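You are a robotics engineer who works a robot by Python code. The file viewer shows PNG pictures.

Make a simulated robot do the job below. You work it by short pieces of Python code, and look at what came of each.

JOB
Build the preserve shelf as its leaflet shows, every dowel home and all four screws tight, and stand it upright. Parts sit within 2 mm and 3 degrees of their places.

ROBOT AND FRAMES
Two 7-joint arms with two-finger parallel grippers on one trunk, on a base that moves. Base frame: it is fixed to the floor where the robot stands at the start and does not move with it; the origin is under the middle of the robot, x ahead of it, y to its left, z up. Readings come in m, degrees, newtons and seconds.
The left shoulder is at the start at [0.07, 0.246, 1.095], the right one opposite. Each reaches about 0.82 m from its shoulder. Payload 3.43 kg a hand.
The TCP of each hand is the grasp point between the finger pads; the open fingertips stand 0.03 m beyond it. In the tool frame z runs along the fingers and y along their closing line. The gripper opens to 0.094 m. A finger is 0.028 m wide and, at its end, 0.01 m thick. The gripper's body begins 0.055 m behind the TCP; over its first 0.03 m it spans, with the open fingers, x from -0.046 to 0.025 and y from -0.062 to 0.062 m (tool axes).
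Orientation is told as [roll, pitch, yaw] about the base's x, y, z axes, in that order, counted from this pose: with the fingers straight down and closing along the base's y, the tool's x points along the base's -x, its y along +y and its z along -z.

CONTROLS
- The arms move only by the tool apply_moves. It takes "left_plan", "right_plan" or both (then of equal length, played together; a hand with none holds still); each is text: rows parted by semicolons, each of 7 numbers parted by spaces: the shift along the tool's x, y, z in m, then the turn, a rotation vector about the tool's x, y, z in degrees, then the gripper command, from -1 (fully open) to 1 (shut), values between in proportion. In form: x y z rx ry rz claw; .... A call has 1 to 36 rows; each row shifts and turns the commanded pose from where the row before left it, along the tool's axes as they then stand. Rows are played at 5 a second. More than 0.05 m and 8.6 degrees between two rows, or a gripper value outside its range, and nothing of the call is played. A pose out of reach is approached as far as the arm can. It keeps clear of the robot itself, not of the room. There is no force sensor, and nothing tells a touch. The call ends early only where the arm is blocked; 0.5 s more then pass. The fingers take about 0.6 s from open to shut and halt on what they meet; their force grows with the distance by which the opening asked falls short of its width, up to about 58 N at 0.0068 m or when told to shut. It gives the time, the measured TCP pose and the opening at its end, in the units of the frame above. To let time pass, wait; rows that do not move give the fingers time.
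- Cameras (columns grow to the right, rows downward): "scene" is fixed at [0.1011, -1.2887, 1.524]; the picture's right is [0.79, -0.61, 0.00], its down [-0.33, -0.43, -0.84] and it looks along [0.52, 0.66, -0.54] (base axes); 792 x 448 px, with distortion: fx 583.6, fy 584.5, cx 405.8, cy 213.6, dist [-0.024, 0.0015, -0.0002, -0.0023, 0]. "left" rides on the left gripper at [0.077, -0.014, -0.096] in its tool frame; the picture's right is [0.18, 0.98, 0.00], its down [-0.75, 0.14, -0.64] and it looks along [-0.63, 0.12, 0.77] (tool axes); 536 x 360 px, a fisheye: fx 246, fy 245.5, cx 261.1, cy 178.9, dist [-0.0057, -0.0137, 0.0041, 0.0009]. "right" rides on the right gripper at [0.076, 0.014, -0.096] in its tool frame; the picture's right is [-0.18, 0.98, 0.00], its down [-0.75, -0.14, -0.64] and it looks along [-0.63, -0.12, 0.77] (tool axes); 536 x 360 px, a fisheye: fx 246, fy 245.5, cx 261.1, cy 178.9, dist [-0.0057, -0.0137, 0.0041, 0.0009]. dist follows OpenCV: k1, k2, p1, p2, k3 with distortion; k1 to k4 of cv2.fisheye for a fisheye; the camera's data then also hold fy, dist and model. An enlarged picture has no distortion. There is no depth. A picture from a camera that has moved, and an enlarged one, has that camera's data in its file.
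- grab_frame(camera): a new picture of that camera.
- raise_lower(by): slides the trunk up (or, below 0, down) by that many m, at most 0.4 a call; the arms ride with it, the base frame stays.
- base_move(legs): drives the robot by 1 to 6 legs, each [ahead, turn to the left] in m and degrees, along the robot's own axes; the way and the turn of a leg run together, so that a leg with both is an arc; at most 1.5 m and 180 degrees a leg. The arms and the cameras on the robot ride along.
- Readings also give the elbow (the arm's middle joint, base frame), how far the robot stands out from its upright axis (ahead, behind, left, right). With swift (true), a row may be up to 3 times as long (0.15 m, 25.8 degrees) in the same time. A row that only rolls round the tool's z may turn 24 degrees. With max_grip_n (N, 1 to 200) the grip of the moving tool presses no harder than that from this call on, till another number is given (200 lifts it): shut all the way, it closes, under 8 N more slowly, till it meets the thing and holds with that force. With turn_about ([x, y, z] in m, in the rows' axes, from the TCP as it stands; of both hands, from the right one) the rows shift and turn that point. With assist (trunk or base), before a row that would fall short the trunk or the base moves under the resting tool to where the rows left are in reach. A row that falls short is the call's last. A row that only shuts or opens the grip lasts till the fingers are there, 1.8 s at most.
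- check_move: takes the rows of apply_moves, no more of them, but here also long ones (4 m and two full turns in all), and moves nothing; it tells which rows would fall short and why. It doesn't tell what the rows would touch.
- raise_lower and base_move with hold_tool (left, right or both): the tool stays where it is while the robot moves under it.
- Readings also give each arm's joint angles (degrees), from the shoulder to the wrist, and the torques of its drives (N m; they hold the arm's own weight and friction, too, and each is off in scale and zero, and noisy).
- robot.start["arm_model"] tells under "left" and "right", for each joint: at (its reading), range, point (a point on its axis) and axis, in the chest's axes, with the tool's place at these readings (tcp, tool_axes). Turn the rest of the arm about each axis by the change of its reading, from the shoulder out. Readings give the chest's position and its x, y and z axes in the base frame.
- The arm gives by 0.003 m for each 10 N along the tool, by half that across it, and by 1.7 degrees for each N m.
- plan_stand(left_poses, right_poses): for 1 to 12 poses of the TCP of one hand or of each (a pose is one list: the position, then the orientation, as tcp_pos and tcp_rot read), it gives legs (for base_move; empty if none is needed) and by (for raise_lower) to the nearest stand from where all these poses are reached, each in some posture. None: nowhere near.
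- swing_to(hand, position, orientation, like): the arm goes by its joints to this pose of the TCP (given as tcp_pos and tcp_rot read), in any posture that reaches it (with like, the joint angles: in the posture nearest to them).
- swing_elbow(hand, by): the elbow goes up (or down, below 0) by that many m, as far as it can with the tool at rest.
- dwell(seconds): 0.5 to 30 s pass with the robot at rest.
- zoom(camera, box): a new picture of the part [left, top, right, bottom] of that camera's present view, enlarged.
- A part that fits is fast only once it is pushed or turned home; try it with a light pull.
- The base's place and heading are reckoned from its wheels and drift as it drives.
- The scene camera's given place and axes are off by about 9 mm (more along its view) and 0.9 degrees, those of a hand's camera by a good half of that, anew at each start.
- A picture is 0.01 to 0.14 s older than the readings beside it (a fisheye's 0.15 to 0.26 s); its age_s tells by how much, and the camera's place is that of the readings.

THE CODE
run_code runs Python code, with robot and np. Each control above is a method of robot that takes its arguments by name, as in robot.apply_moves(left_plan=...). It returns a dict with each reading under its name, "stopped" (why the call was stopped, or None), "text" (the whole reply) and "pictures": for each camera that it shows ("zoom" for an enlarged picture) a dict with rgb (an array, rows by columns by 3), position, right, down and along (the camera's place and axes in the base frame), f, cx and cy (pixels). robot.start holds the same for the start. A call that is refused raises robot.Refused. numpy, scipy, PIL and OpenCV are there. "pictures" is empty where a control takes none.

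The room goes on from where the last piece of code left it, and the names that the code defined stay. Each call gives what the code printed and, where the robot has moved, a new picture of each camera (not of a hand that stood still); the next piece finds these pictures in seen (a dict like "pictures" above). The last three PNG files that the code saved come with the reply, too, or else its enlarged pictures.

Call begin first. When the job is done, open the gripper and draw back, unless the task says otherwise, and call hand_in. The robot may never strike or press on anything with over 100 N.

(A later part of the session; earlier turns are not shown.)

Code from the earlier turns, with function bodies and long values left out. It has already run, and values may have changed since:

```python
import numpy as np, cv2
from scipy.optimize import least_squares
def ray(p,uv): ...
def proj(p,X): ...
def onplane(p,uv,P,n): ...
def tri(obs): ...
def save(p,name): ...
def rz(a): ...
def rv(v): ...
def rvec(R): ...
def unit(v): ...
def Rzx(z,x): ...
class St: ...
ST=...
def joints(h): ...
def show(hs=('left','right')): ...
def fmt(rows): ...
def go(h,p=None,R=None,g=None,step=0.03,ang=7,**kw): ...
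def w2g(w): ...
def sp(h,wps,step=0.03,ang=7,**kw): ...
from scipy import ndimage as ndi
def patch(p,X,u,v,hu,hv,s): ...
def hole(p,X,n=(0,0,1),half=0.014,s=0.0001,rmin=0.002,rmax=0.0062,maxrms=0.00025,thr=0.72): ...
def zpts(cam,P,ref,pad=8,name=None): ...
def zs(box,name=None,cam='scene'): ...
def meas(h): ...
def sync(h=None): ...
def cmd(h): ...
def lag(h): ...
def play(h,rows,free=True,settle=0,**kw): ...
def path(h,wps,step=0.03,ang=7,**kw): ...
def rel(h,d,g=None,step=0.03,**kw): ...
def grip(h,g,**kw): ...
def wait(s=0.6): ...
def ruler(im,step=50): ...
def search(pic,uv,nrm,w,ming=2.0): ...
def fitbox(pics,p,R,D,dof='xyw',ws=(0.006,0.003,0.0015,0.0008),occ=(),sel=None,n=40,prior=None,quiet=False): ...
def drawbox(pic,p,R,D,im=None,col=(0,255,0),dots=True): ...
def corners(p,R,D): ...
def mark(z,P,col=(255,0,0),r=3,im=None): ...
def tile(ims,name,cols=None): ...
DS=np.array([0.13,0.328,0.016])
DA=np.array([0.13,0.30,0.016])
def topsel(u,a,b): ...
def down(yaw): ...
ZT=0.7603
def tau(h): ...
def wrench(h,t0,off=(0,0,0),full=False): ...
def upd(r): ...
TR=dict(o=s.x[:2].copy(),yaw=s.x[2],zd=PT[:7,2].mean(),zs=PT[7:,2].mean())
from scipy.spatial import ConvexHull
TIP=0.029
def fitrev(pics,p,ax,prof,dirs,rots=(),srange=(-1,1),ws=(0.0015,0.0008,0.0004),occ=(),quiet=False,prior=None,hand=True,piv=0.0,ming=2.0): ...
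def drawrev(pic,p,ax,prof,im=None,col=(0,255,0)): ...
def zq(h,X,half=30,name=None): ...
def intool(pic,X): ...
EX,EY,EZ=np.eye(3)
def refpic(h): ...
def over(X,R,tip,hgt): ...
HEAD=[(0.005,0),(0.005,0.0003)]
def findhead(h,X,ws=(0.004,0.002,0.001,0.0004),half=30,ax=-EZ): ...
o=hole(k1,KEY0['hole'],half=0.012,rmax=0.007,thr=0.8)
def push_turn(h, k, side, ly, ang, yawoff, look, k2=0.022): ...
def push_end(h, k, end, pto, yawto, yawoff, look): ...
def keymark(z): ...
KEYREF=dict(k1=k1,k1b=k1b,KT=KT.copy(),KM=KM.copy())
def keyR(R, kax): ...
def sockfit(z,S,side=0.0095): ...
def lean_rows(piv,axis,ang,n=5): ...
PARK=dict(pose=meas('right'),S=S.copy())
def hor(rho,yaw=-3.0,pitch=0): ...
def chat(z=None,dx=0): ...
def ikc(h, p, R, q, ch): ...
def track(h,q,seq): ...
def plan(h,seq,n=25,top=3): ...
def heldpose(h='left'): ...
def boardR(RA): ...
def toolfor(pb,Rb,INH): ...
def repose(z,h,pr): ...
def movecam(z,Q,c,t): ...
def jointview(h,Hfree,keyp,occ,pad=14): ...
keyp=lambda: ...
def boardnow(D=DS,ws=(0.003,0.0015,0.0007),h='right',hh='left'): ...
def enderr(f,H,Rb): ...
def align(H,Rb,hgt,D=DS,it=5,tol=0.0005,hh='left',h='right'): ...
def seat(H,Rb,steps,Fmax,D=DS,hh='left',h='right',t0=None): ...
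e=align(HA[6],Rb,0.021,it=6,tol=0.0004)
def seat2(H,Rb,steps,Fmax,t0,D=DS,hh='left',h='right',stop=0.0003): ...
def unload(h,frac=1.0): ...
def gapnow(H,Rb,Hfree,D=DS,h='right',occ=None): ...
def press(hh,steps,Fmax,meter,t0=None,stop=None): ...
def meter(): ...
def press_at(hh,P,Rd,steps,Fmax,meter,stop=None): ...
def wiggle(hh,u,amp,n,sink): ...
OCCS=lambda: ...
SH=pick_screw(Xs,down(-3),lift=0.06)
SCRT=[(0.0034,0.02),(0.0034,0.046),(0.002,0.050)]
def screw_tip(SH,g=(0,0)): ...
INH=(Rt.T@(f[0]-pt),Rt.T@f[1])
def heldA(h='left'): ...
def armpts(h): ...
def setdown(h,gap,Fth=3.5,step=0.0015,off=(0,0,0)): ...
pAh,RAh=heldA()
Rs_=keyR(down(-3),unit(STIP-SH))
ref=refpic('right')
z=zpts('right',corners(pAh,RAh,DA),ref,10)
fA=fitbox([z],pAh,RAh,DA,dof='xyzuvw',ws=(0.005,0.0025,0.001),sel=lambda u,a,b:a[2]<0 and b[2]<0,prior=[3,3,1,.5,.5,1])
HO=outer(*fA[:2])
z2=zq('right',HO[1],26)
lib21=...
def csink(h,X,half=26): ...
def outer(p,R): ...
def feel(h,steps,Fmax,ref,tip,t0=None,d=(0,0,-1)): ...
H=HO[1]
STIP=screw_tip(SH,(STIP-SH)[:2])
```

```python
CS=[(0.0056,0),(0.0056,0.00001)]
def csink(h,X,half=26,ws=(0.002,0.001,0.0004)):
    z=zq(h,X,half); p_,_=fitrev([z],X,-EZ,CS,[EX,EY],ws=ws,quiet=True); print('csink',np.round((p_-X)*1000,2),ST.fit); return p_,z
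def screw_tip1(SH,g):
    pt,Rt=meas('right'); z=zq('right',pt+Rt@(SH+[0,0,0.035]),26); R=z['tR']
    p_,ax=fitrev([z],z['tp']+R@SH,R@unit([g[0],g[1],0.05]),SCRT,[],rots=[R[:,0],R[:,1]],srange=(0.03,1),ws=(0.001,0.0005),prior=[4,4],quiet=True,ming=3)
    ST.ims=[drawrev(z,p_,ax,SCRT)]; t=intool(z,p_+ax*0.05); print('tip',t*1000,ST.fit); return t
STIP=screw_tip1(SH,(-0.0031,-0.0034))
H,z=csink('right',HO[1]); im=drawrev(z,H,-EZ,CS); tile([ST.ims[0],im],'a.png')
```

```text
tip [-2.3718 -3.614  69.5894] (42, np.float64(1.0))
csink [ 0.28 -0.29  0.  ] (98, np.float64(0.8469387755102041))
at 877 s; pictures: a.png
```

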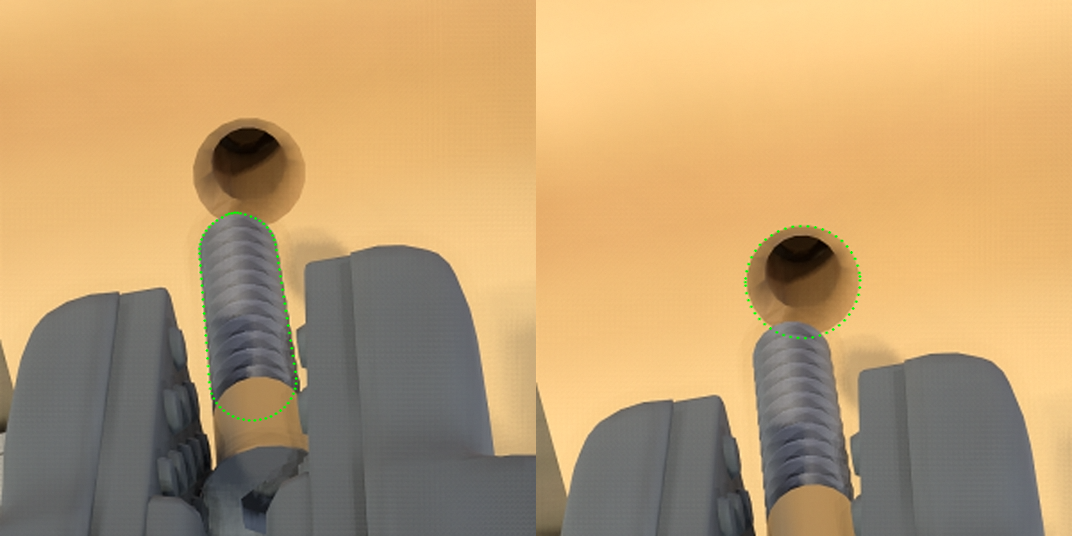

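```python
Rs_=keyR(down(-3),unit(STIP-SH))
corr=cmd('right')[0]-z['tp']
go('right',over(H,Rs_,STIP,0.002)+corr,Rs_,step=0.008,free=False,settle=0.6)
feel('right',[0.006,0.005,0.005,0.003,0.002,0.002,0.002,0.002],4,H,STIP)
z=zq('right',H,40,'a.png')
```

```text
tip [ 1.8 -0.2 -4.1] F [ 0.1 -0.1  0.4] lag [-1.   0.5  0.3  0.   0.3  0.2]
  tip [ 1.2 -1.4 -9.3] F [ 0.2  0.6 -0.2] lag [-0.4  1.8  0.5 -0.   0.3  0.2]
  tip [  1.3   0.  -13.3] F [-0.5 -0.2  1.2] lag [-0.6  0.3 -0.5  0.1  0.3  0.2]
  tip [  1.9  -0.1 -16.5] F [-0.2 -0.   0.2] lag [-1.   0.4 -0.3  0.   0.4  0.2]
  tip [  1.3  -0.  -18.9] F [0.8 0.3 0.1] lag [-0.4  0.2  0.1  0.1  0.4  0.2]
  tip [  1.6   0.  -19.4] F [ 0.3 -0.4  5. ] lag [-0.7  0.2 -1.4  0.1  0.4  0.2]
at 886 s; pictures: scene, right, a.png
```

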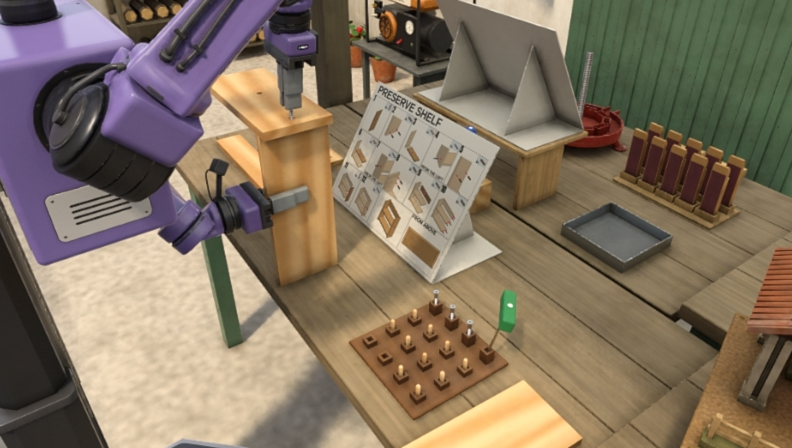

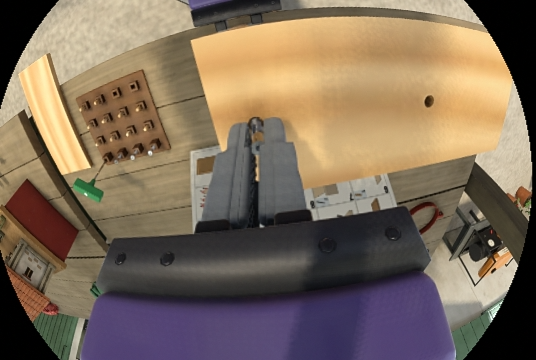

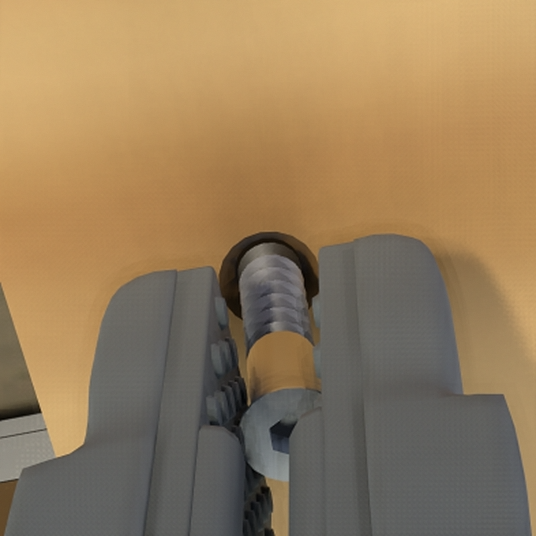

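```python
unload('right'); grip('right',w2g(0.028),settle=0.5)
Xh=H+[0,0,0.031]
go('right',Xh+[0,0,TIP+0.006],down(-3),step=0.008,settle=0.5)
p_,z=findhead('right',Xh); print(joints('right'),[l for l in ST.log[-2].split('\n') if 'allow' in l])
def roll_rows(deg,g,dz=0,piv=(0,0,0),per=20):
    n=int(np.ceil(abs(deg)/per)); a=deg/n; piv=np.array(piv,float); d=piv-rz(a)@piv
    return [np.r_[d[0],d[1],dz/n,0,0,a,g] for _ in range(n)]
r=robot.check_move(right_plan=fmt(roll_rows(-260,ST.grip['right'])+roll_rows(330,ST.grip['right']))); print(r['text'])
save(drawrev(z,p_,-EZ,HEAD),'a.png')
```

```text
unloaded [-0.2 -0.2 -0.  -0.1 -0.1 -0. ]
head [2.28 0.   0.  ] score 0.94 (98, np.float64(0.7142857142857143))
[139.5  12.2  61.7 105.7 -20.6 -81.4  96.3] ["right joints allow a turn about the tool's z of: [110.0, -3"]
every row is in reach
at 889 s; pictures: scene, right, a.png
```

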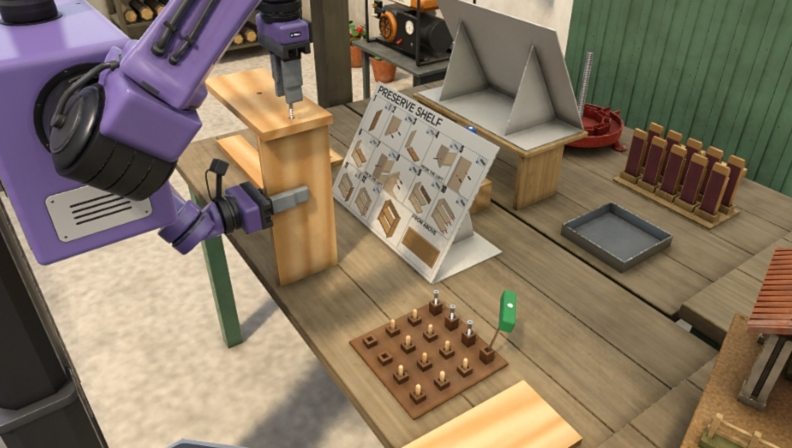

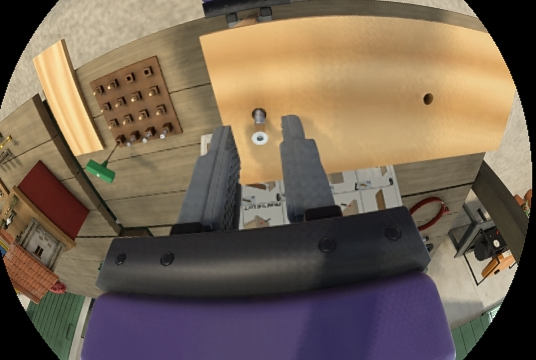

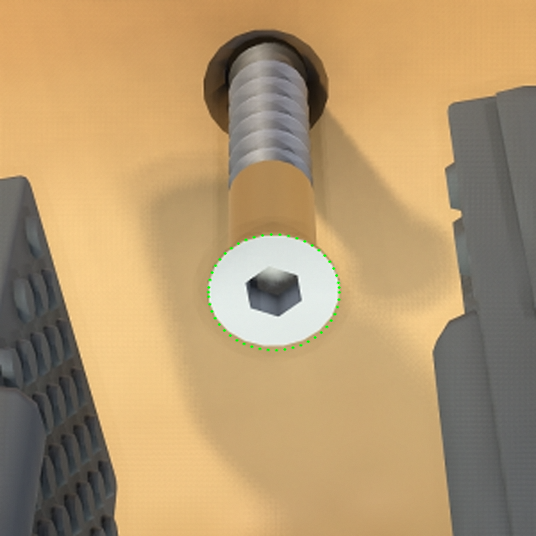

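```python
obs=[(z,proj(z,p_)[0])]
for d in (-130,-125):
    play('right',roll_rows(d,ST.grip['right']),settle=0.6); q_,z=findhead('right',p_); obs.append((z,proj(z,q_)[0]))
Xh,e=tri(obs); print((Xh-H)*1000,e,joints('right'))
t=intool(z,Xh); rel('right',z['tR']@np.array([t[0],t[1],t[2]-(TIP-0.010)]),step=0.006,settle=0.5,free=False)
grip('right',1,settle=0.5); print(ST.r['right_width']); t0=tau('right')
rel('right',[0,0,-0.003],settle=0.5,free=False); print(wrench('right',t0),meas('right')[0])
for k in range(3):
    play('right',roll_rows(108,1,0.001,per=18),settle=0.5,free=False); print('q7',joints('right')[6],'tau7',tau('right')[6],'z',meas('right')[0][2],np.round(lag('right'),1),np.round(wrench('right',t0),1))
z=zq('right',H,40,'a.png')
```

```text
head [-0.48 -0.36  0.  ] score 0.97 (98, np.float64(1.0))
head [-1.04  0.34  0.  ] score 0.49 (98, np.float64(1.0))
[ 1.7085  0.0335 31.0704] [0.00046067636566317956, 0.00038622909532229973, 0.0005611492183729353] [  87.8   16.2  109.4  105.8  -33.1 -139.7 -110.3]
0.0077
[-1.5378 -0.8825  6.4562] [ 0.5423 -0.4311  1.1544]
q7 -25.1 tau7 0.29 z 1.1530169921330438 [-0.   0.9 -2.9  0.   0.3 -0.5] [-1.  -3.5  4.3]
q7 64.3 tau7 0.21 z 1.1502309798229837 [ 0.3  0.7 -1.1  0.1  0.2 -0.2] [-4.5 -3.1  5.4]
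q7 144.0 tau7 0.25 z 1.149167156983516 [-0.3  0.  -1.1 -0.1  0.  -0. ] [-10.4  -3.1   3.5]
at 905 s; pictures: scene, right, left, a.png
```

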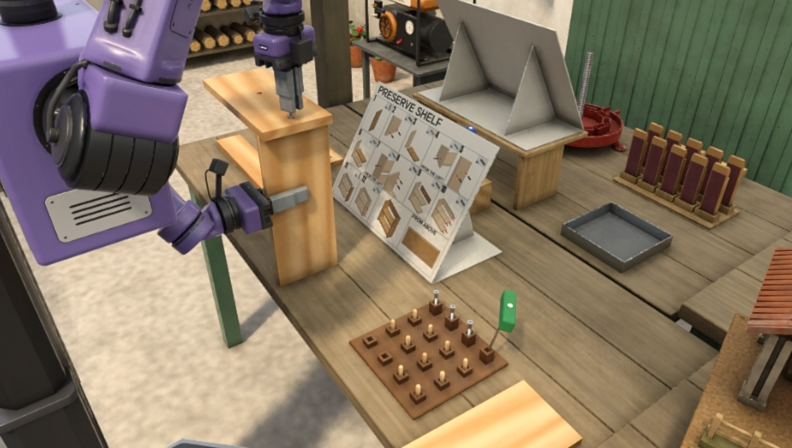

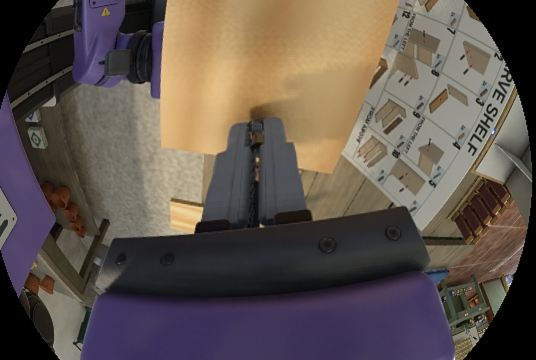

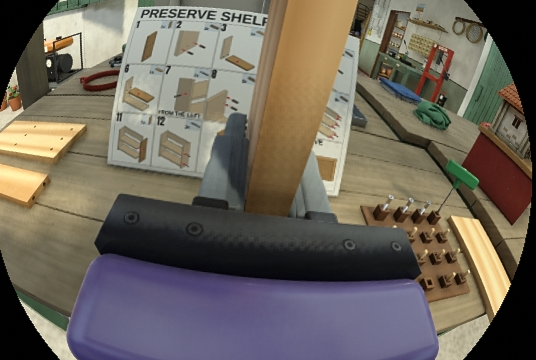

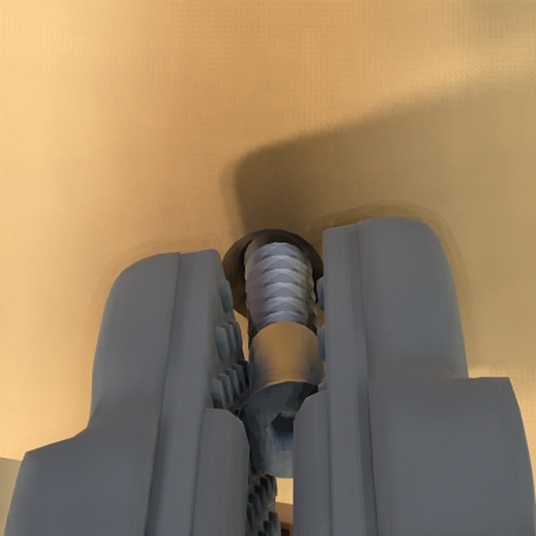

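```python
unload('right'); grip('right',w2g(0.028),settle=0.5)
rel('right',[0,0,0.018],step=0.009,settle=0.5)
def headtri(Xg,rolls):
    obs=[];ims=[]
    for d in rolls:
        if d: play('right',roll_rows(d,ST.grip['right']),settle=0.6)
        q_,z=findhead('right',Xg); obs.append((z,proj(z,q_)[0])); ims.append(drawrev(z,q_,-EZ,HEAD))
    X,e=tri(obs); return X,ims
Xh,ims=headtri(Xh-[0,0,0.002],[0,-150]); print((Xh-H)*1000); tile(ims,'a.png')
```

```text
unloaded [ 0.2 -0.4  0.2  0.1  0.1 -0.3]
head [-1.82 -1.59  0.  ] score 0.55 (98, np.float64(1.0))
head [-2.3   0.42  0.  ] score 1.00 (98, np.float64(1.0))
[-0.5538 -0.4921 30.741 ]
at 911 s; pictures: scene, right, left, a.png
```

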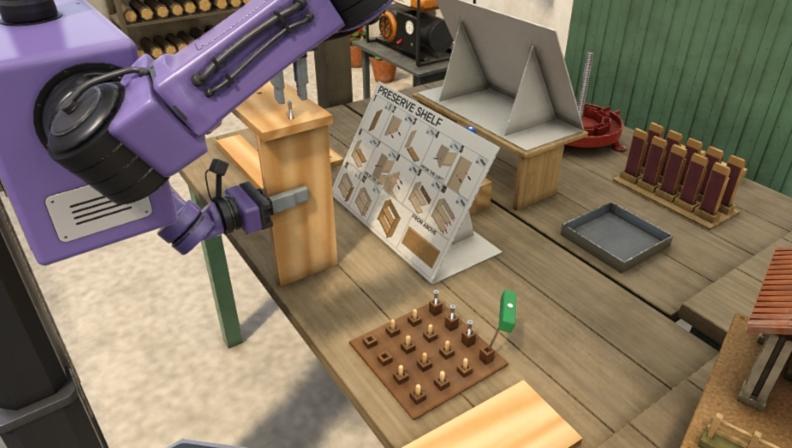

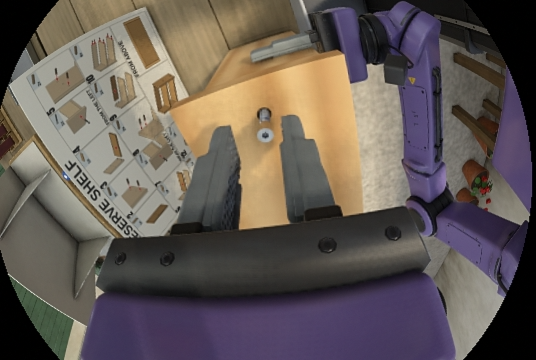

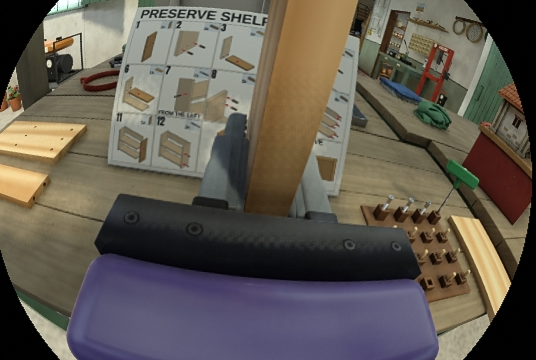

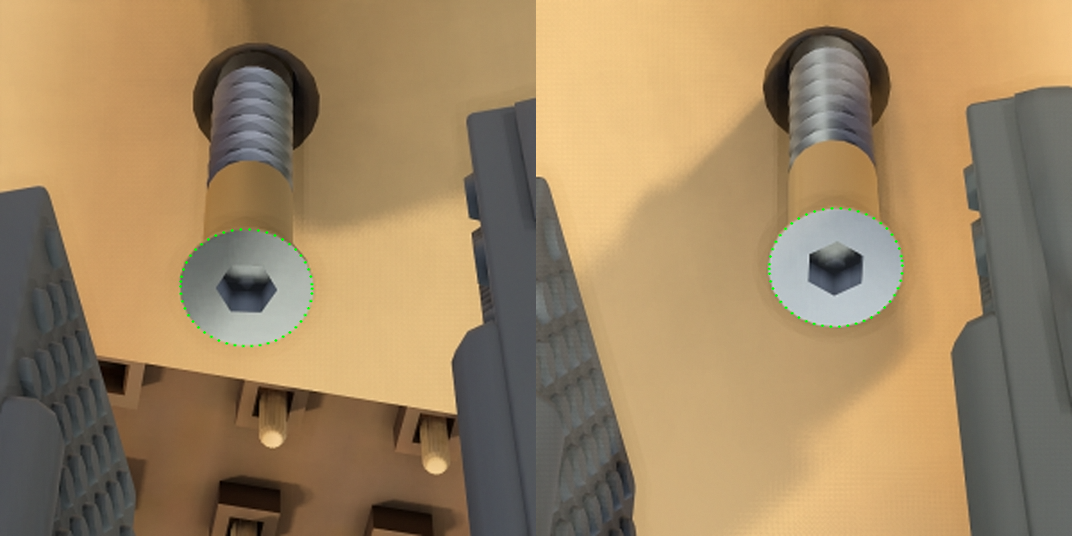

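```python
lib22='''
KL=0.131
def key_hover():
    pp,Rp=PARK['pose']; sp('right',[(pp-Rp[:,2]*0.12+[0,0,0.03],Rp,w2g(0.092)),(pp-Rp[:,2]*0.045,Rp,None,0.02)],settle=0.6)
    z=zq('right',pp+Rp@[0,0,0.04],75); zz=zq('right',PARK['S'],20)
    p,R,D=fitbox([zz],PARK['S']-[0,0,0.0001],rz(TR['yaw']),np.array([0.018,0.018,0.0002]),dof='xy',ws=(0.005,0.003,0.001,0.0004),sel=topsel,n=120)
    S=p+[0,0,0.0001]; print('socket moved',(S-PARK['S'])*1000)
    ld=rz(TR['yaw'])@unit([1,-1,0]); tip=S-ld*0.0028-[0,0,0.0215]
    uv,G=keymark(z); d=ray(z,uv)[0]; o=z['position']; b=(tip-o)@d; t=b-np.sqrt(b*b-((tip-o)@(tip-o)-KL**2)); mk=o+d*t
    ax=unit(tip-mk); yy,xx=np.nonzero(G); P=onplane(z,np.c_[xx,yy][::20],mk+ax*0.006,ax); P-=P.mean(0); hd=np.linalg.svd(P,full_matrices=False)[2][0]
    if hd@Rp[:,1]<0: hd=-hd
    Rk=Rzx(ax,np.cross(hd,ax)); print('lean %.1f'%np.degrees(np.arccos(-ax[2])),'turn from parked',rvec(Rp.T@Rk))
    ST.ims=[mark(z,[mk,tip]),drawbox(zz,p,R,D)]
    return mk,Rk,S,z
def key_take(mk,Rk,z):
    corr=cmd('right')[0]-z['tp']; pg=mk-Rk[:,2]*0.005+corr
    sp('right',[(pg-Rk[:,2]*0.035,Rk),(pg,Rk,None,0.008)],settle=0.5,free=False)
    grip('right',1,settle=0.5); print('w',ST.r['right_width'],np.round(lag('right'),1))
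    path('right',[(pg-Rk[:,2]*0.03,None,None,0.005),(pg-Rk[:,2]*0.05+[0,0,0.05],None)],settle=0.5)
'''
open('lib22.py','w').write(lib22); exec(lib22)
sp('right',[(cmd('right')[0]+[0,0,0.04],None),([0.54,-0.55,1.22],down(30)),([0.56,-0.72,1.15],down(-20))])
mk,Rk2,S,z=key_hover(); tile(ST.ims,'a.png'); show()
```

```text
fit n=104 inl=0.99 rms=0.043 sd [0.0075 0.0081]
socket moved [ 0.1771 -0.1436  0.    ]
lean 13.2 turn from parked [ 0.5313 -3.1158 -0.3135]
left [0.5195, -0.4289, 0.9575] [-126.4, 89.6, 50.1] w 0.0202 q [17.0, 27.7, 92.5, 115.4, -104.5, 103.2, 58.8] el [0.3133, -0.0853, 0.9889]
right [0.684, -0.861, 0.9433] [0.8, 16.1, -48.7] w 0.0918 q [103.4, 47.0, 40.0, 62.8, -22.3, -84.0, 69.1] el [0.4224, -0.8873, 1.2805]
base [0.1519, -0.432, -2.1] chest [0.1516, -0.4327, 1.2508] t 918.8
at 919 s; pictures: scene, right, a.png
```

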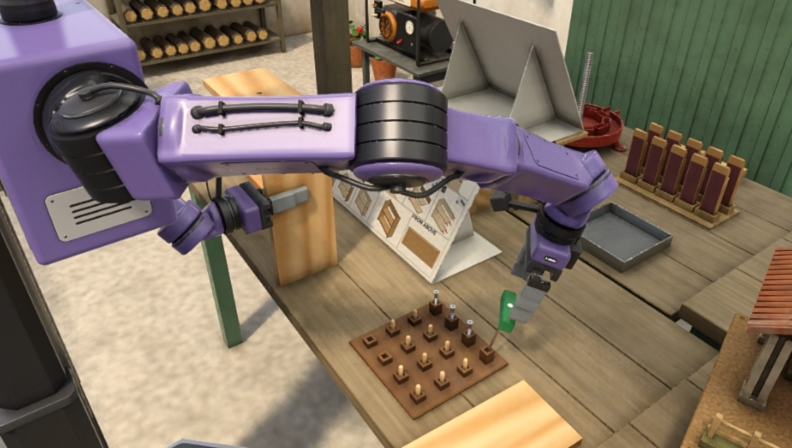

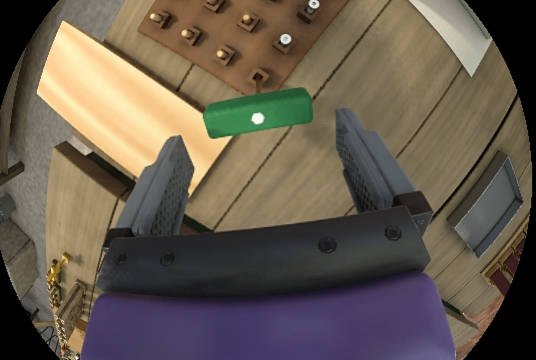

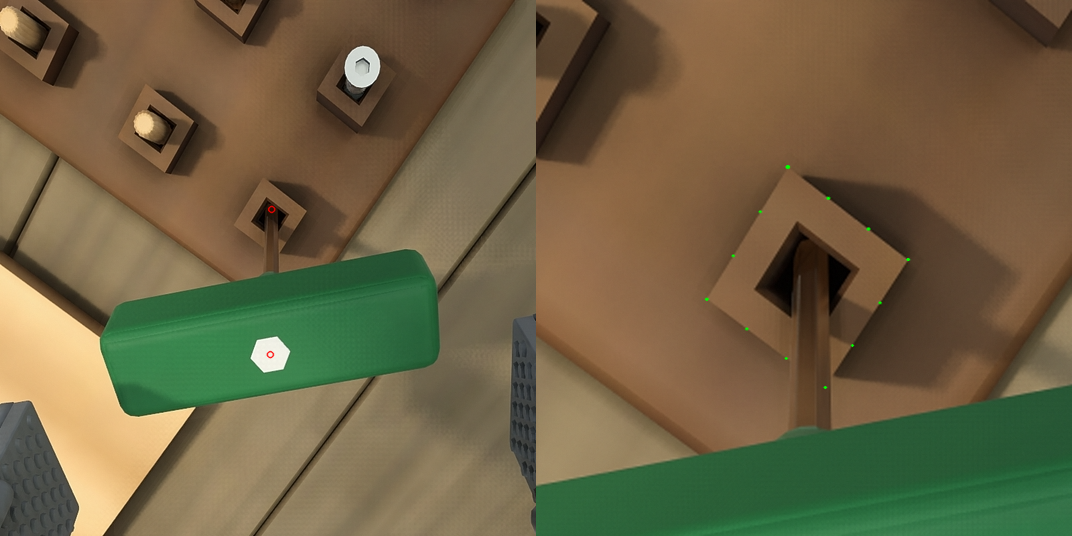

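```python
key_take(mk,Rk2,z)
sp('right',[([0.60,-0.76,1.10],down(-20))],settle=0.6)
pt,Rt=meas('right'); k1=zq('right',pt+Rt@[0,0,0.115],20); k1b=zq('right',pt+Rt@[0,0,0.015],75)
uv,G=keymark(k1b); KM=intool(k1b,onplane(k1b,[uv],k1b['tp']+k1b['tR']@[0,0,0.005],k1b['tR'][:,2])[0]); print('mark',KM*1000)
def markarea(z):
    uv,G=keymark(z); f=z['rgb'].astype(np.float32); r=int(0.006*z['f']/0.12); x,y=int(uv[0]),int(uv[1]); w=f[y-r:y+r,x-r:x+r,0]; lo,hi=np.percentile(w,20),np.percentile(w,90)
    yy,xx=np.nonzero(w>(lo+hi)/2); return len(yy)/z['f']**2
print(markarea(k1b)/markarea(KEYREF['k1b']))
tile([ruler(mark(k1,[k1['tp']+k1['tR']@[0,0,0.136]])),k1b['rgb']],'a.png')
```

```text
w 0.0748 [-0.2 -1.1 -0.5 -0.   0.2 -0.2]
mark [-1.21   0.173  5.   ]
0.9744990892531875
at 928 s; pictures: scene, right, a.png
```

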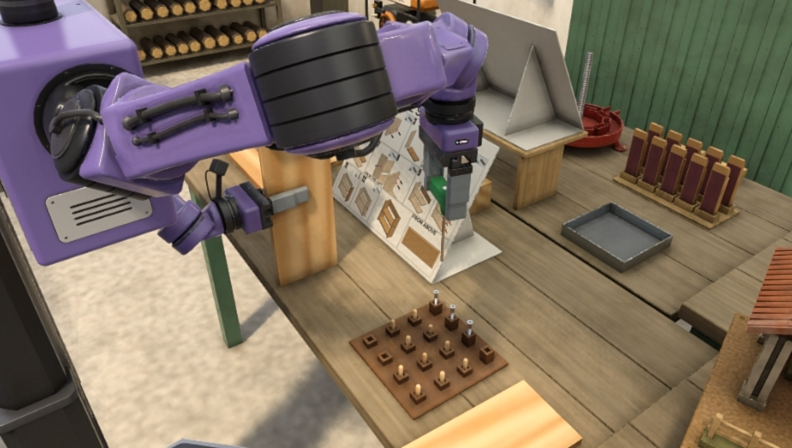

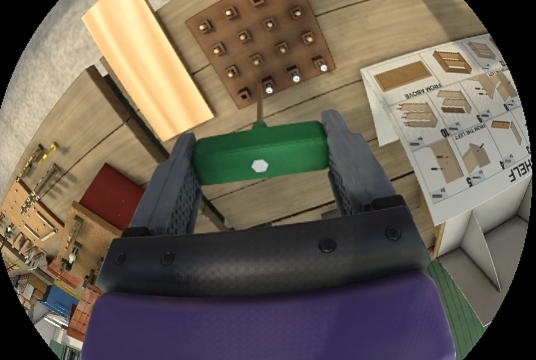

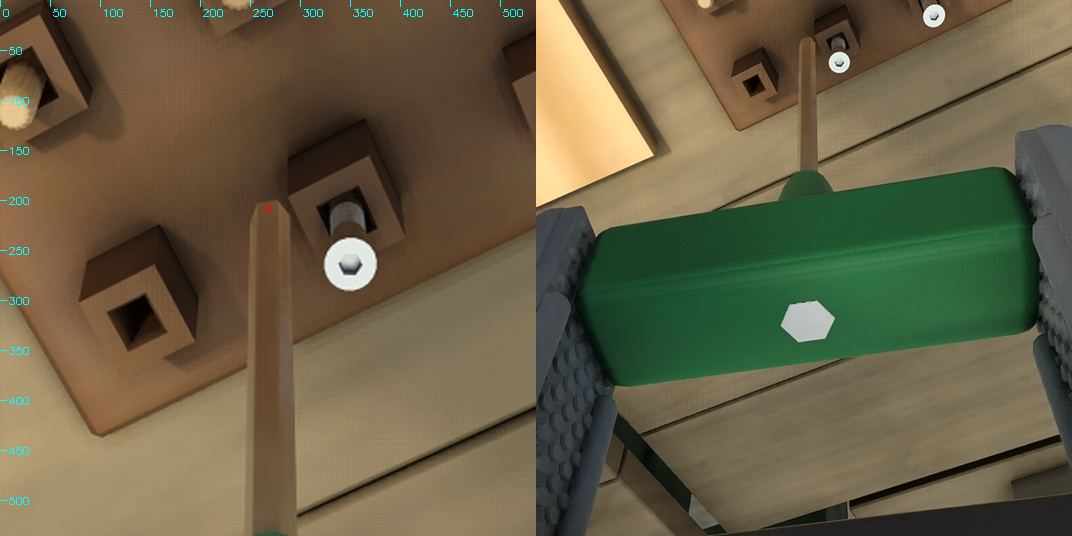

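```python
lib23='''
def hexpts(c,u,v,r=0.00231): return np.array([c+r*(np.cos(a)*u+np.sin(a)*v) for a in np.radians(np.arange(30,390,60))])
def fit_tip(KM,KT,z=None):
    if z is None: pt,Rt=meas('right'); z=zq('right',pt+Rt@[0,0,0.12],20)
    R=z['tR']; t=np.array(KT,float)
    for wm in (0.002,0.001,0.0005,0.0003):
        c=z['tp']+R@t; ax=R@unit(t-KM); P0=np.r_[hexpts(c,R[:,0],R[:,1]),hexpts(c-ax*0.012,R[:,0],R[:,1])]; uv=proj(z,P0); hv=ConvexHull(uv).vertices; P=[];nr=[]
        for a,b in zip(hv,np.roll(hv,-1)):
            if a>5 and b>5: continue
            d=uv[b]-uv[a]; L=np.linalg.norm(d); k=8
            for s in np.linspace(0.15,0.85,k): P.append(P0[a]+(P0[b]-P0[a])*s); nr.append([d[1]/L,-d[0]/L])
        P=np.array(P);nr=np.array(nr);uv=proj(z,P); sc=z['f']/0.23; off,ok,g=search(z,uv,nr,max(2,wm*sc),0.8); q=uv+nr*off[:,None]
        s=least_squares(lambda x:(((proj(z,P+R[:,:2]@x*1e-3)-q)*nr).sum(1)/sc*1000)[ok],np.zeros(2),loss='cauchy',f_scale=wm*250); t[:2]+=s.x*1e-3
    print('key tip',np.round(t*1000,2),'inl %.2f'%((np.abs(s.fun)<0.12).sum()/len(P)))
    ST.tipim=mark(z,hexpts(z['tp']+R@t,R[:,0],R[:,1]),r=1); return t
def hexangle(z,X):
    im,ok=patch(z,X,EX,EY,0.004,0.004,0.00004); g=cv2.GaussianBlur(im.astype(np.float32),(0,0),1.5)
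    gx=np.gradient(g,axis=1);gy=np.gradient(g,axis=0); best=[]
    for a in np.arange(0,60,1.0):
        sc=0
        for k in range(6):
            n=np.array([np.cos(np.radians(a+60*k)),np.sin(np.radians(a+60*k))]); tg=np.array([-n[1],n[0]]); bs=0
            for r in (47,49,51,53,55):
                P=100+n*r+np.linspace(-24,24,13)[:,None]*tg; c=[P[:,1],P[:,0]]
                v=sum(np.abs(np.mean(ndi.map_coordinates(gx[...,j],c,order=1)*n[0]+ndi.map_coordinates(gy[...,j],c,order=1)*n[1])) for j in (0,2)); bs=max(bs,v)
            sc+=np.sqrt(bs)
        best.append(sc)
    return float(np.argmax(best))   # azimuth of a flat's normal, degrees, mod 60
def azx(R): return float(np.degrees(np.arctan2(R[1,0],R[0,0])))
def wrap60(a): return (a+30)%60-30
'''
open('lib23.py','w').write(lib23); exec(lib23)
KT=fit_tip(KM,[-0.001,0,0.136],k1); kax=unit(KT-KM); im0=ST.tipim
Rd=keyR(down(-3),kax)
sp('right',[([0.55,-0.66,1.30],Rd),(over(Xh,Rd,KT,0.05),Rd),(over(Xh,Rd,KT,0.022),Rd,None,0.014)],settle=0.6); show(['right'])
p_,z=findhead('right',Xh,half=20); ha=hexangle(z,p_); print(ha,azx(z['tR']),wrap60(ha-azx(z['tR'])))
u=np.array([np.cos(np.radians(ha)),np.sin(np.radians(ha)),0])
tile([im0,mark(z,hexpts(p_,u,np.cross(EZ,u)),r=1)],'a.png')
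r=robot.check_move(right_plan=fmt(roll_rows(-260,1)+roll_rows(360,1))); print(r['text'])
```

```text
key tip [ -1.16  -0.05 136.  ] inl 1.00
right [0.5377, -0.432, 1.2948] [0.2, 0.1, -3.1] w 0.0748 q [148.9, 12.8, 65.9, 93.8, -1.7, -101.9, 98.0] el [0.3718, -0.724, 1.4912]
base [0.1519, -0.432, -2.1] chest [0.1524, -0.433, 1.2503] t 932.7
head [-0.04 -0.28  0.  ] score 0.95 (50, np.float64(1.0))
35.0 176.84826043514403 -21.848260435144027
every row is in reach
at 933 s; pictures: scene, right, left, a.png
```

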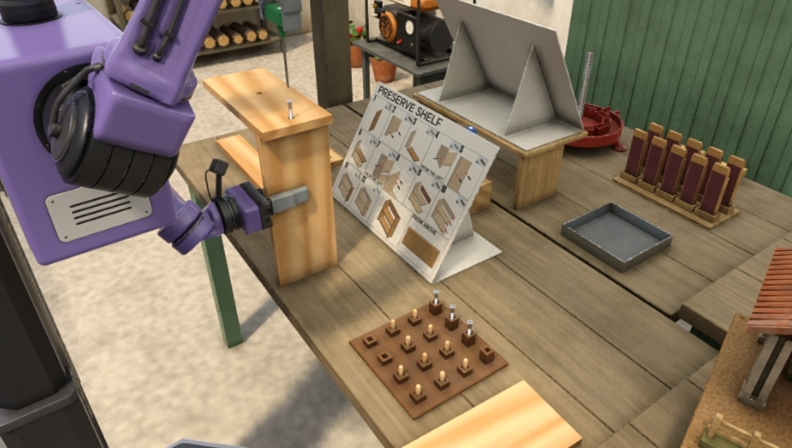

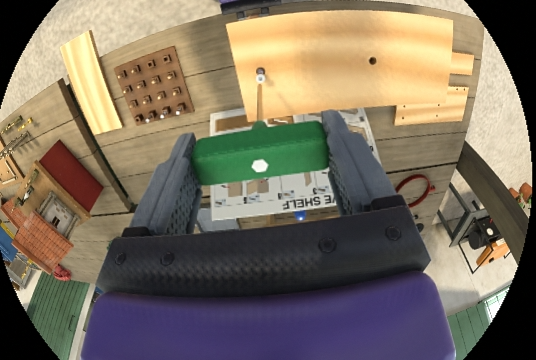

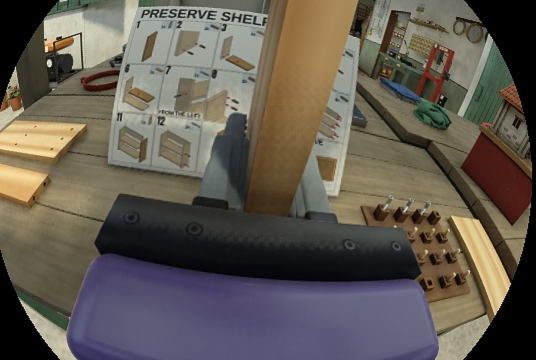

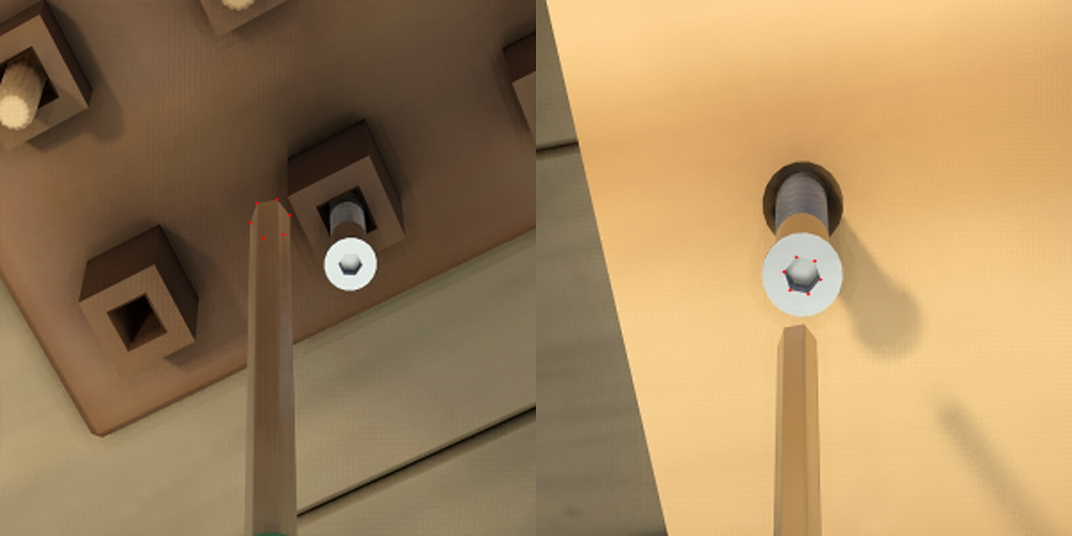

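```python
lib24='''
def roll_rows(deg,g,dz=0,piv=(0,0,0),per=20):
    n=int(np.ceil(abs(deg)/per)); a=deg/n; piv=np.array(piv,float); d=piv-rz(a)@piv
    return [np.r_[d[0],d[1],dz/n,0,0,a,g] for _ in range(n)]
def key_roll(deg,dz=0,per=20,**kw):
    # turn about the key's own axis
    n=int(np.ceil(abs(deg)/per)); a=deg/n; ax=unit(KT-KM); tilt=np.degrees(np.arccos(ax[2]))
    if tilt<0.3: rows=roll_rows(deg,1,dz,KT,per)
    else:
        n=int(np.ceil(abs(deg)/8)); a=deg/n; d=KT-rv(ax*a)@KT+ax*dz/n; rows=[np.r_[d,ax*a,1]]*n
    kw.setdefault('free',False); return play('right',rows,**kw)
def headfit(X,half=16):
    z=zq('right',X,half); c=z['tp']+z['tR']@KT; occ=[(c-z['tR'][:,2]*0.03,z['tR'],np.array([0.0056,0.0062,0.0606]))]
    p_,_=fitrev([z],X,-EZ,HEAD,[EX,EY],ws=(0.002,0.001,0.0004),quiet=True,occ=occ); return p_,z
def key_servo(X,hgt,it=6,tol=0.0003):
    for k in range(it):
        p_,z=headfit(X); e=p_+[0,0,hgt]-(z['tp']+z['tR']@KT); print('  err',np.round(e*1000,2),ST.fit)
        if np.linalg.norm(e[:2])<tol and abs(e[2])<0.0012: break
        if k<it-1: rel('right',e*(1 if k==0 else 0.7),step=0.006,free=False,settle=0.6)
    ST.z=z; return e,p_
'''
open('lib24.py','w').write(lib24); exec(lib24)
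key_roll(-wrap60(ha-azx(z['tR']))-300,settle=0.6); show(['right'])
p_,z=findhead('right',Xh,half=20); ha=hexangle(z,p_); print(ha,wrap60(ha-azx(z['tR'])),(p_-H)*1000)
e,p_=key_servo(p_,0.0015)
sz=zs([265,80,325,125]); tile([ST.z['rgb'],sz['rgb'][:,130:660]],'a.png')
```

```text
right [0.5414, -0.4293, 1.2959] [-0.1, 0.4, -85.2] w 0.0748 q [108.6, 14.1, 109.2, 93.0, -11.5, -144.8, -133.1] el [0.4793, -0.7331, 1.3527]
base [0.1519, -0.432, -2.1] chest [0.1524, -0.4329, 1.2507] t 936.7
head [-0.08  0.23  0.  ] score 0.93 (50, np.float64(1.0))
35.0 0.1405292800071578 [-0.633  -0.2654 30.741 ]
  err [ -1.76  -0.86 -22.58] (40, np.float64(1.0))
  err [0.82 0.87 0.33] (37, np.float64(1.0))
  err [-0.05 -0.29  0.16] (37, np.float64(1.0))
at 940 s; pictures: scene, right, a.png
```

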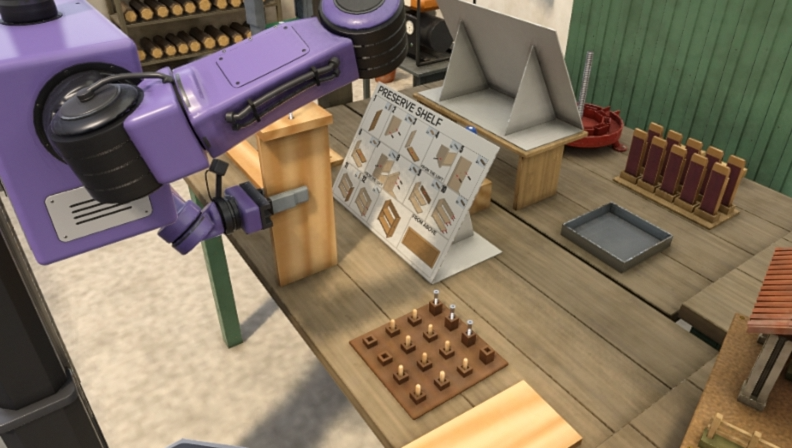

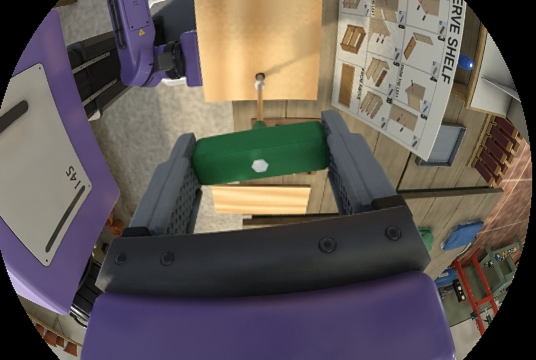

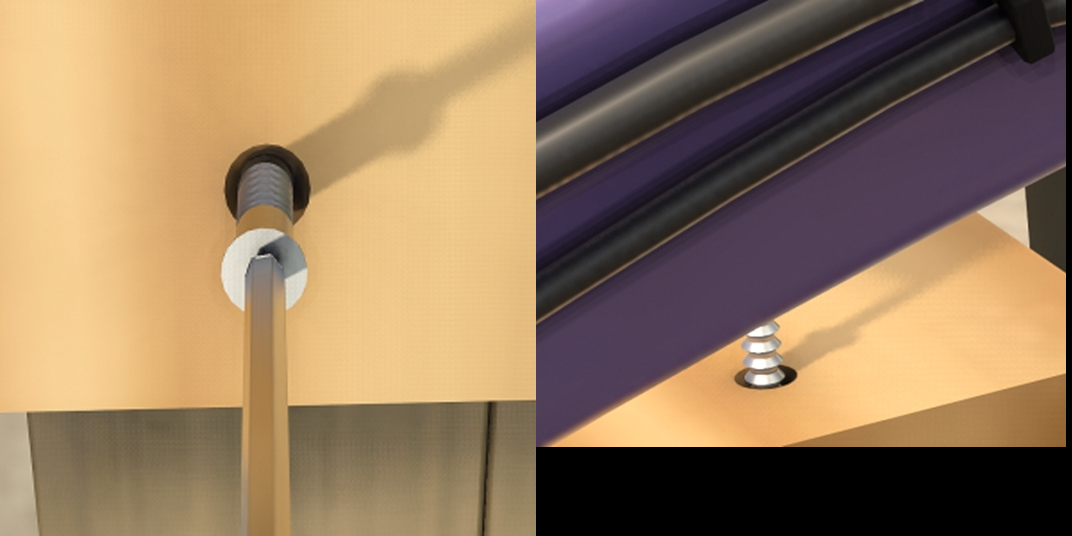

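```python
def key_depth(X):
    # how deep the tip is in the head, taking both as on one axis; also the sideways offset
    p_,z=headfit(X); d=z['tR'].T@ray(z,proj(z,p_))[0]; c=intool(z,z['position']); q=c+d*((KT[0]-c[0])/d[0]); ST.z=z
    return KT[2]-q[2],q[1]-KT[1]
t0=tau('right'); ims=[]
for k in range(4):
    rel('right',[0,0,-0.002],free=False,settle=0.5); pt,Rt=meas('right'); F=wrench('right',t0,KT)
    print('tip-head %.1f'%((pt+Rt@KT-Xh)[2]*1000),np.round(F,1),np.round(lag('right'),1),np.round(np.array(key_depth(p_))*1000,2)); ims.append(ST.z['rgb'][130:400,130:400])
    if F[2]>5: break
tile(ims,'a.png')
```

```text
tip-head -0.1 [ 0.   0.2 -0.3] [-1.2 -0.6 -1.5 -0.2 -0.1 -0.2] [ 1.71 -0.04]
tip-head -2.1 [ 0.2  0.2 -0.5] [-1.4  0.1 -1.5 -0.2 -0.2 -0.2] [1.53 0.04]
tip-head -3.9 [0.2 0.  1.6] [-0.6 -0.2 -1.7 -0.2 -0.1 -0.2] [3.   0.06]
tip-head -4.2 [ 0.3 -0.1  8.3] [-0.2 -0.4 -3.4 -0.2  0.  -0.2] [3.02 0.05]
at 944 s; pictures: scene, right, left, a.png
```

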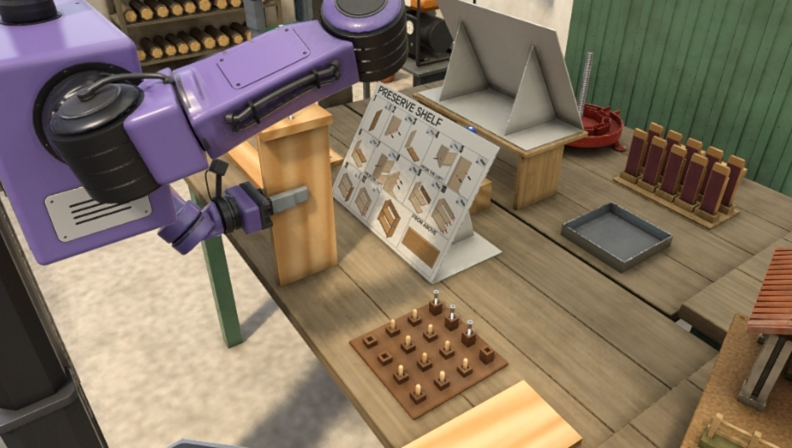

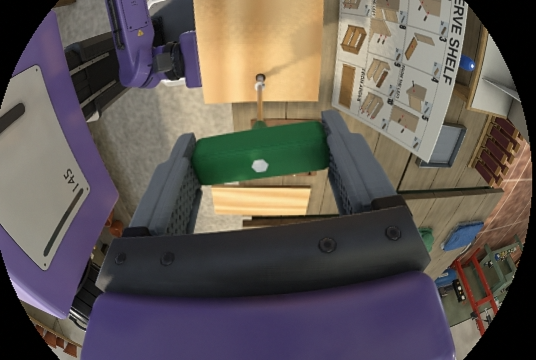

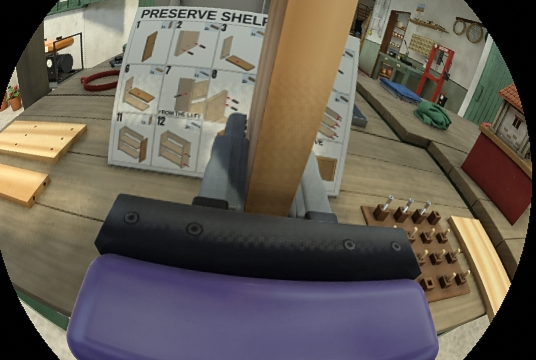

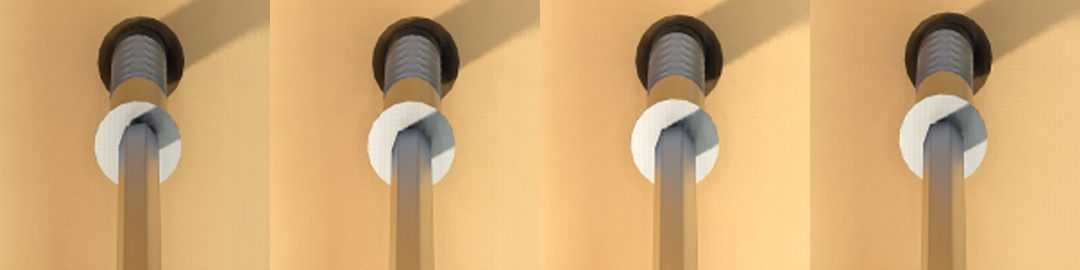

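```python
rel('right',[0,0,-0.001],free=False)
def stat(H):
    pt,Rt=meas('right'); tp=pt+Rt@KT; d=key_depth(np.r_[tp[:2],tp[2]+0.003])
    print('  q7 %.0f tau7 %.2f head %.1f'%(joints('right')[6],tau('right')[6],(tp[2]+0.003-H[2])*1000),'lag',np.round(lag('right'),1),'depth',np.round(np.array(d)*1000,1),'Llag',np.round(lag('left'),1))
    return tp[2]+0.003-H[2],d[0]
ims=[]
for k in range(3):
    key_roll(120,0.001,per=15,settle=0.5); stat(H); ims.append(ST.z['rgb'][130:400,130:400])
    if ST.bad: break
tile(ims,'a.png')
```

```text
q7 -47 tau7 0.29 head 29.1 lag [-1.  -0.3 -5.  -0.3 -0.2 -0.7] depth [3. 0.] Llag [ 0.7 -0.4 -2.  -0.1  0.2  0. ]
  q7 46 tau7 0.30 head 28.4 lag [-1.3 -0.8 -5.3 -0.2  0.3 -0.4] depth [3.1 0.1] Llag [ 0.7 -0.5 -2.1 -0.1  0.3  0.1]
  q7 158 tau7 0.35 head 27.3 lag [-0.9  0.1 -5.1 -0.1  0.1 -0.6] depth [3.1 0. ] Llag [ 0.7 -0.3 -2.1 -0.1  0.3  0.2]
at 952 s; pictures: scene, right, a.png
```

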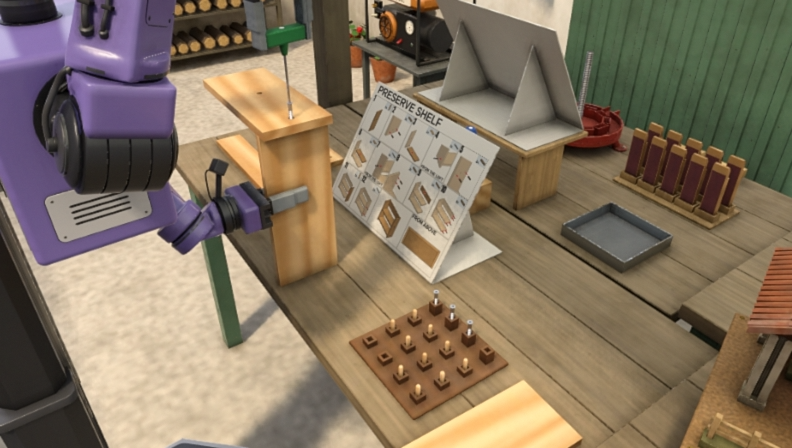

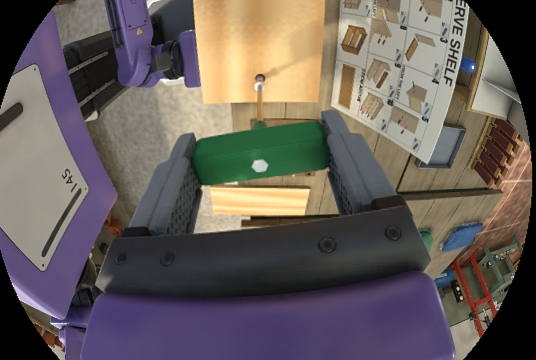

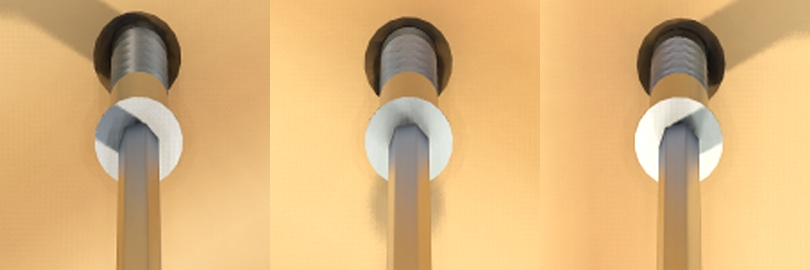

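```python
lib25='''
def key_depth(X):
    p_,z=headfit(X); d=z['tR'].T@ray(z,proj(z,p_))[0]; c=intool(z,z['position']); q=c+d*((KT[0]-c[0])/d[0]); ST.z=z
    return KT[2]-q[2],q[1]-KT[1]
def tipw(): pt,Rt=meas('right'); return pt+Rt@KT
def stat(H,pr=True):
    tp=tipw(); d=key_depth(tp+[0,0,0.003])
    if pr: print('  q7 %.0f tau7 %.2f head %.1f'%(joints('right')[6],tau('right')[6],(tp[2]+0.003-H[2])*1000),'lag',np.round(lag('right'),1),'depth',np.round(np.array(d)*1000,1),'Llag',np.round(lag('left'),1))
    return tp[2]+0.003-H[2],d[0]
def key_out(up=0.008):
    l=lag('right'); key_roll(l[5]-0.5); Xh=tipw()+[0,0,0.003]
    rel('right',[0,0,-l[2]/1000+up],step=0.004,free=False); return Xh
def key_in(Xh):
    for att in range(3):
        for k in range(6):
            p_,z=headfit(Xh); e=p_+[0,0,0.0012]-(z['tp']+z['tR']@KT)
            if np.linalg.norm(e[:2])<0.00045 and abs(e[2])<0.0012: break
            if k<5: rel('right',e*(1 if k==0 else 0.7),step=0.006,free=False,settle=0.6)
        t0=tau('right'); rel('right',[e[0]*.5,e[1]*.5,e[2]-0.0065],step=0.002,free=False,settle=0.5); d=key_depth(p_); F=wrench('right',t0,KT)[2]
        if (tipw()[2]-Xh[2]>-0.0017) or d[0]<0.002:
            key_roll(-5,per=3); key_roll(10,per=3); key_roll(-5,per=3,settle=0.5); d=key_depth(p_)
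        ok=tipw()[2]-Xh[2]<-0.0017 and d[0]>0.002
        print('  in: tries %d err'%k,np.round(e*1000,2),'F %.1f dz %.1f depth %.1f'%(F,(tipw()[2]-Xh[2])*1000,d[0]*1000),ok)
        if ok:
            if F<7: rel('right',[0,0,-min(0.003,(9-F)/3000)],free=False)
            return True
        rel('right',[0,0,0.008],step=0.004,free=False,settle=0.6)
    return False
def strokes(H,n,stop=0.004,first=False,ang=360):
    for i in range(n):
        if not (first and i==0):
            Xh=key_out(); key_roll(-ang,per=24,settle=0.6)
            if ST.bad or not key_in(Xh): return 'fail'
        hh=tipw()[2]+0.003-H[2]; a=min(ang,max(0,(hh-stop+0.001)/0.003*360))
        if a>10: key_roll(a,0.003*a/360,per=15,settle=0.5)
        hh,d=stat(H)
        if ST.bad or d<0.0018: return 'slip'
        if a<ang or tau('right')[6]>0.9: ST.left_ang=ang-a; return 'near'
    return 'more'
'''
open('lib25.py','w').write(lib25); exec(lib25)
print(strokes(H,4)); save(ST.z,'a.png')
```

```text
in: tries 4 err [-0.17  0.31 -0.67] F 3.5 dz -2.9 depth 2.9 True
  q7 155 tau7 0.40 head 23.7 lag [-0.6  0.4 -5.  -0.1  0.1 -0.7] depth [3.  0.1] Llag [ 1.6  0.3 -0.9  0.   0.2  0.3]
  in: tries 1 err [ 0.25 -0.01  0.61] F 4.3 dz -3.3 depth 2.9 True
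  q7 156 tau7 0.53 head 21.3 lag [-0.5  0.9 -5.6  0.1 -0.2 -1. ] depth [3.  0.1] Llag [ 1.4  0.6 -1.1 -0.1  0.2  0.4]
  in: tries 1 err [-0.28  0.27  0.36] F 2.9 dz -3.3 depth 2.9 True
  q7 152 tau7 0.64 head 18.8 lag [-0.7 -1.6 -6.7  0.2  0.1 -1.2] depth [3.  0.1] Llag [ 1.3  0.1 -1.3  0.   0.2  0.6]
  in: tries 2 err [-0.22  0.14 -0.46] F 6.3 dz -2.9 depth 2.9 True
  q7 150 tau7 0.71 head 16.1 lag [-0.7  0.5 -7.8  0.1  0.3 -1.1] depth [3.  0.1] Llag [ 1.5  0.6 -1.7  0.1  0.2  0.8]
more
at 1017 s; pictures: scene, right, left, a.png
```

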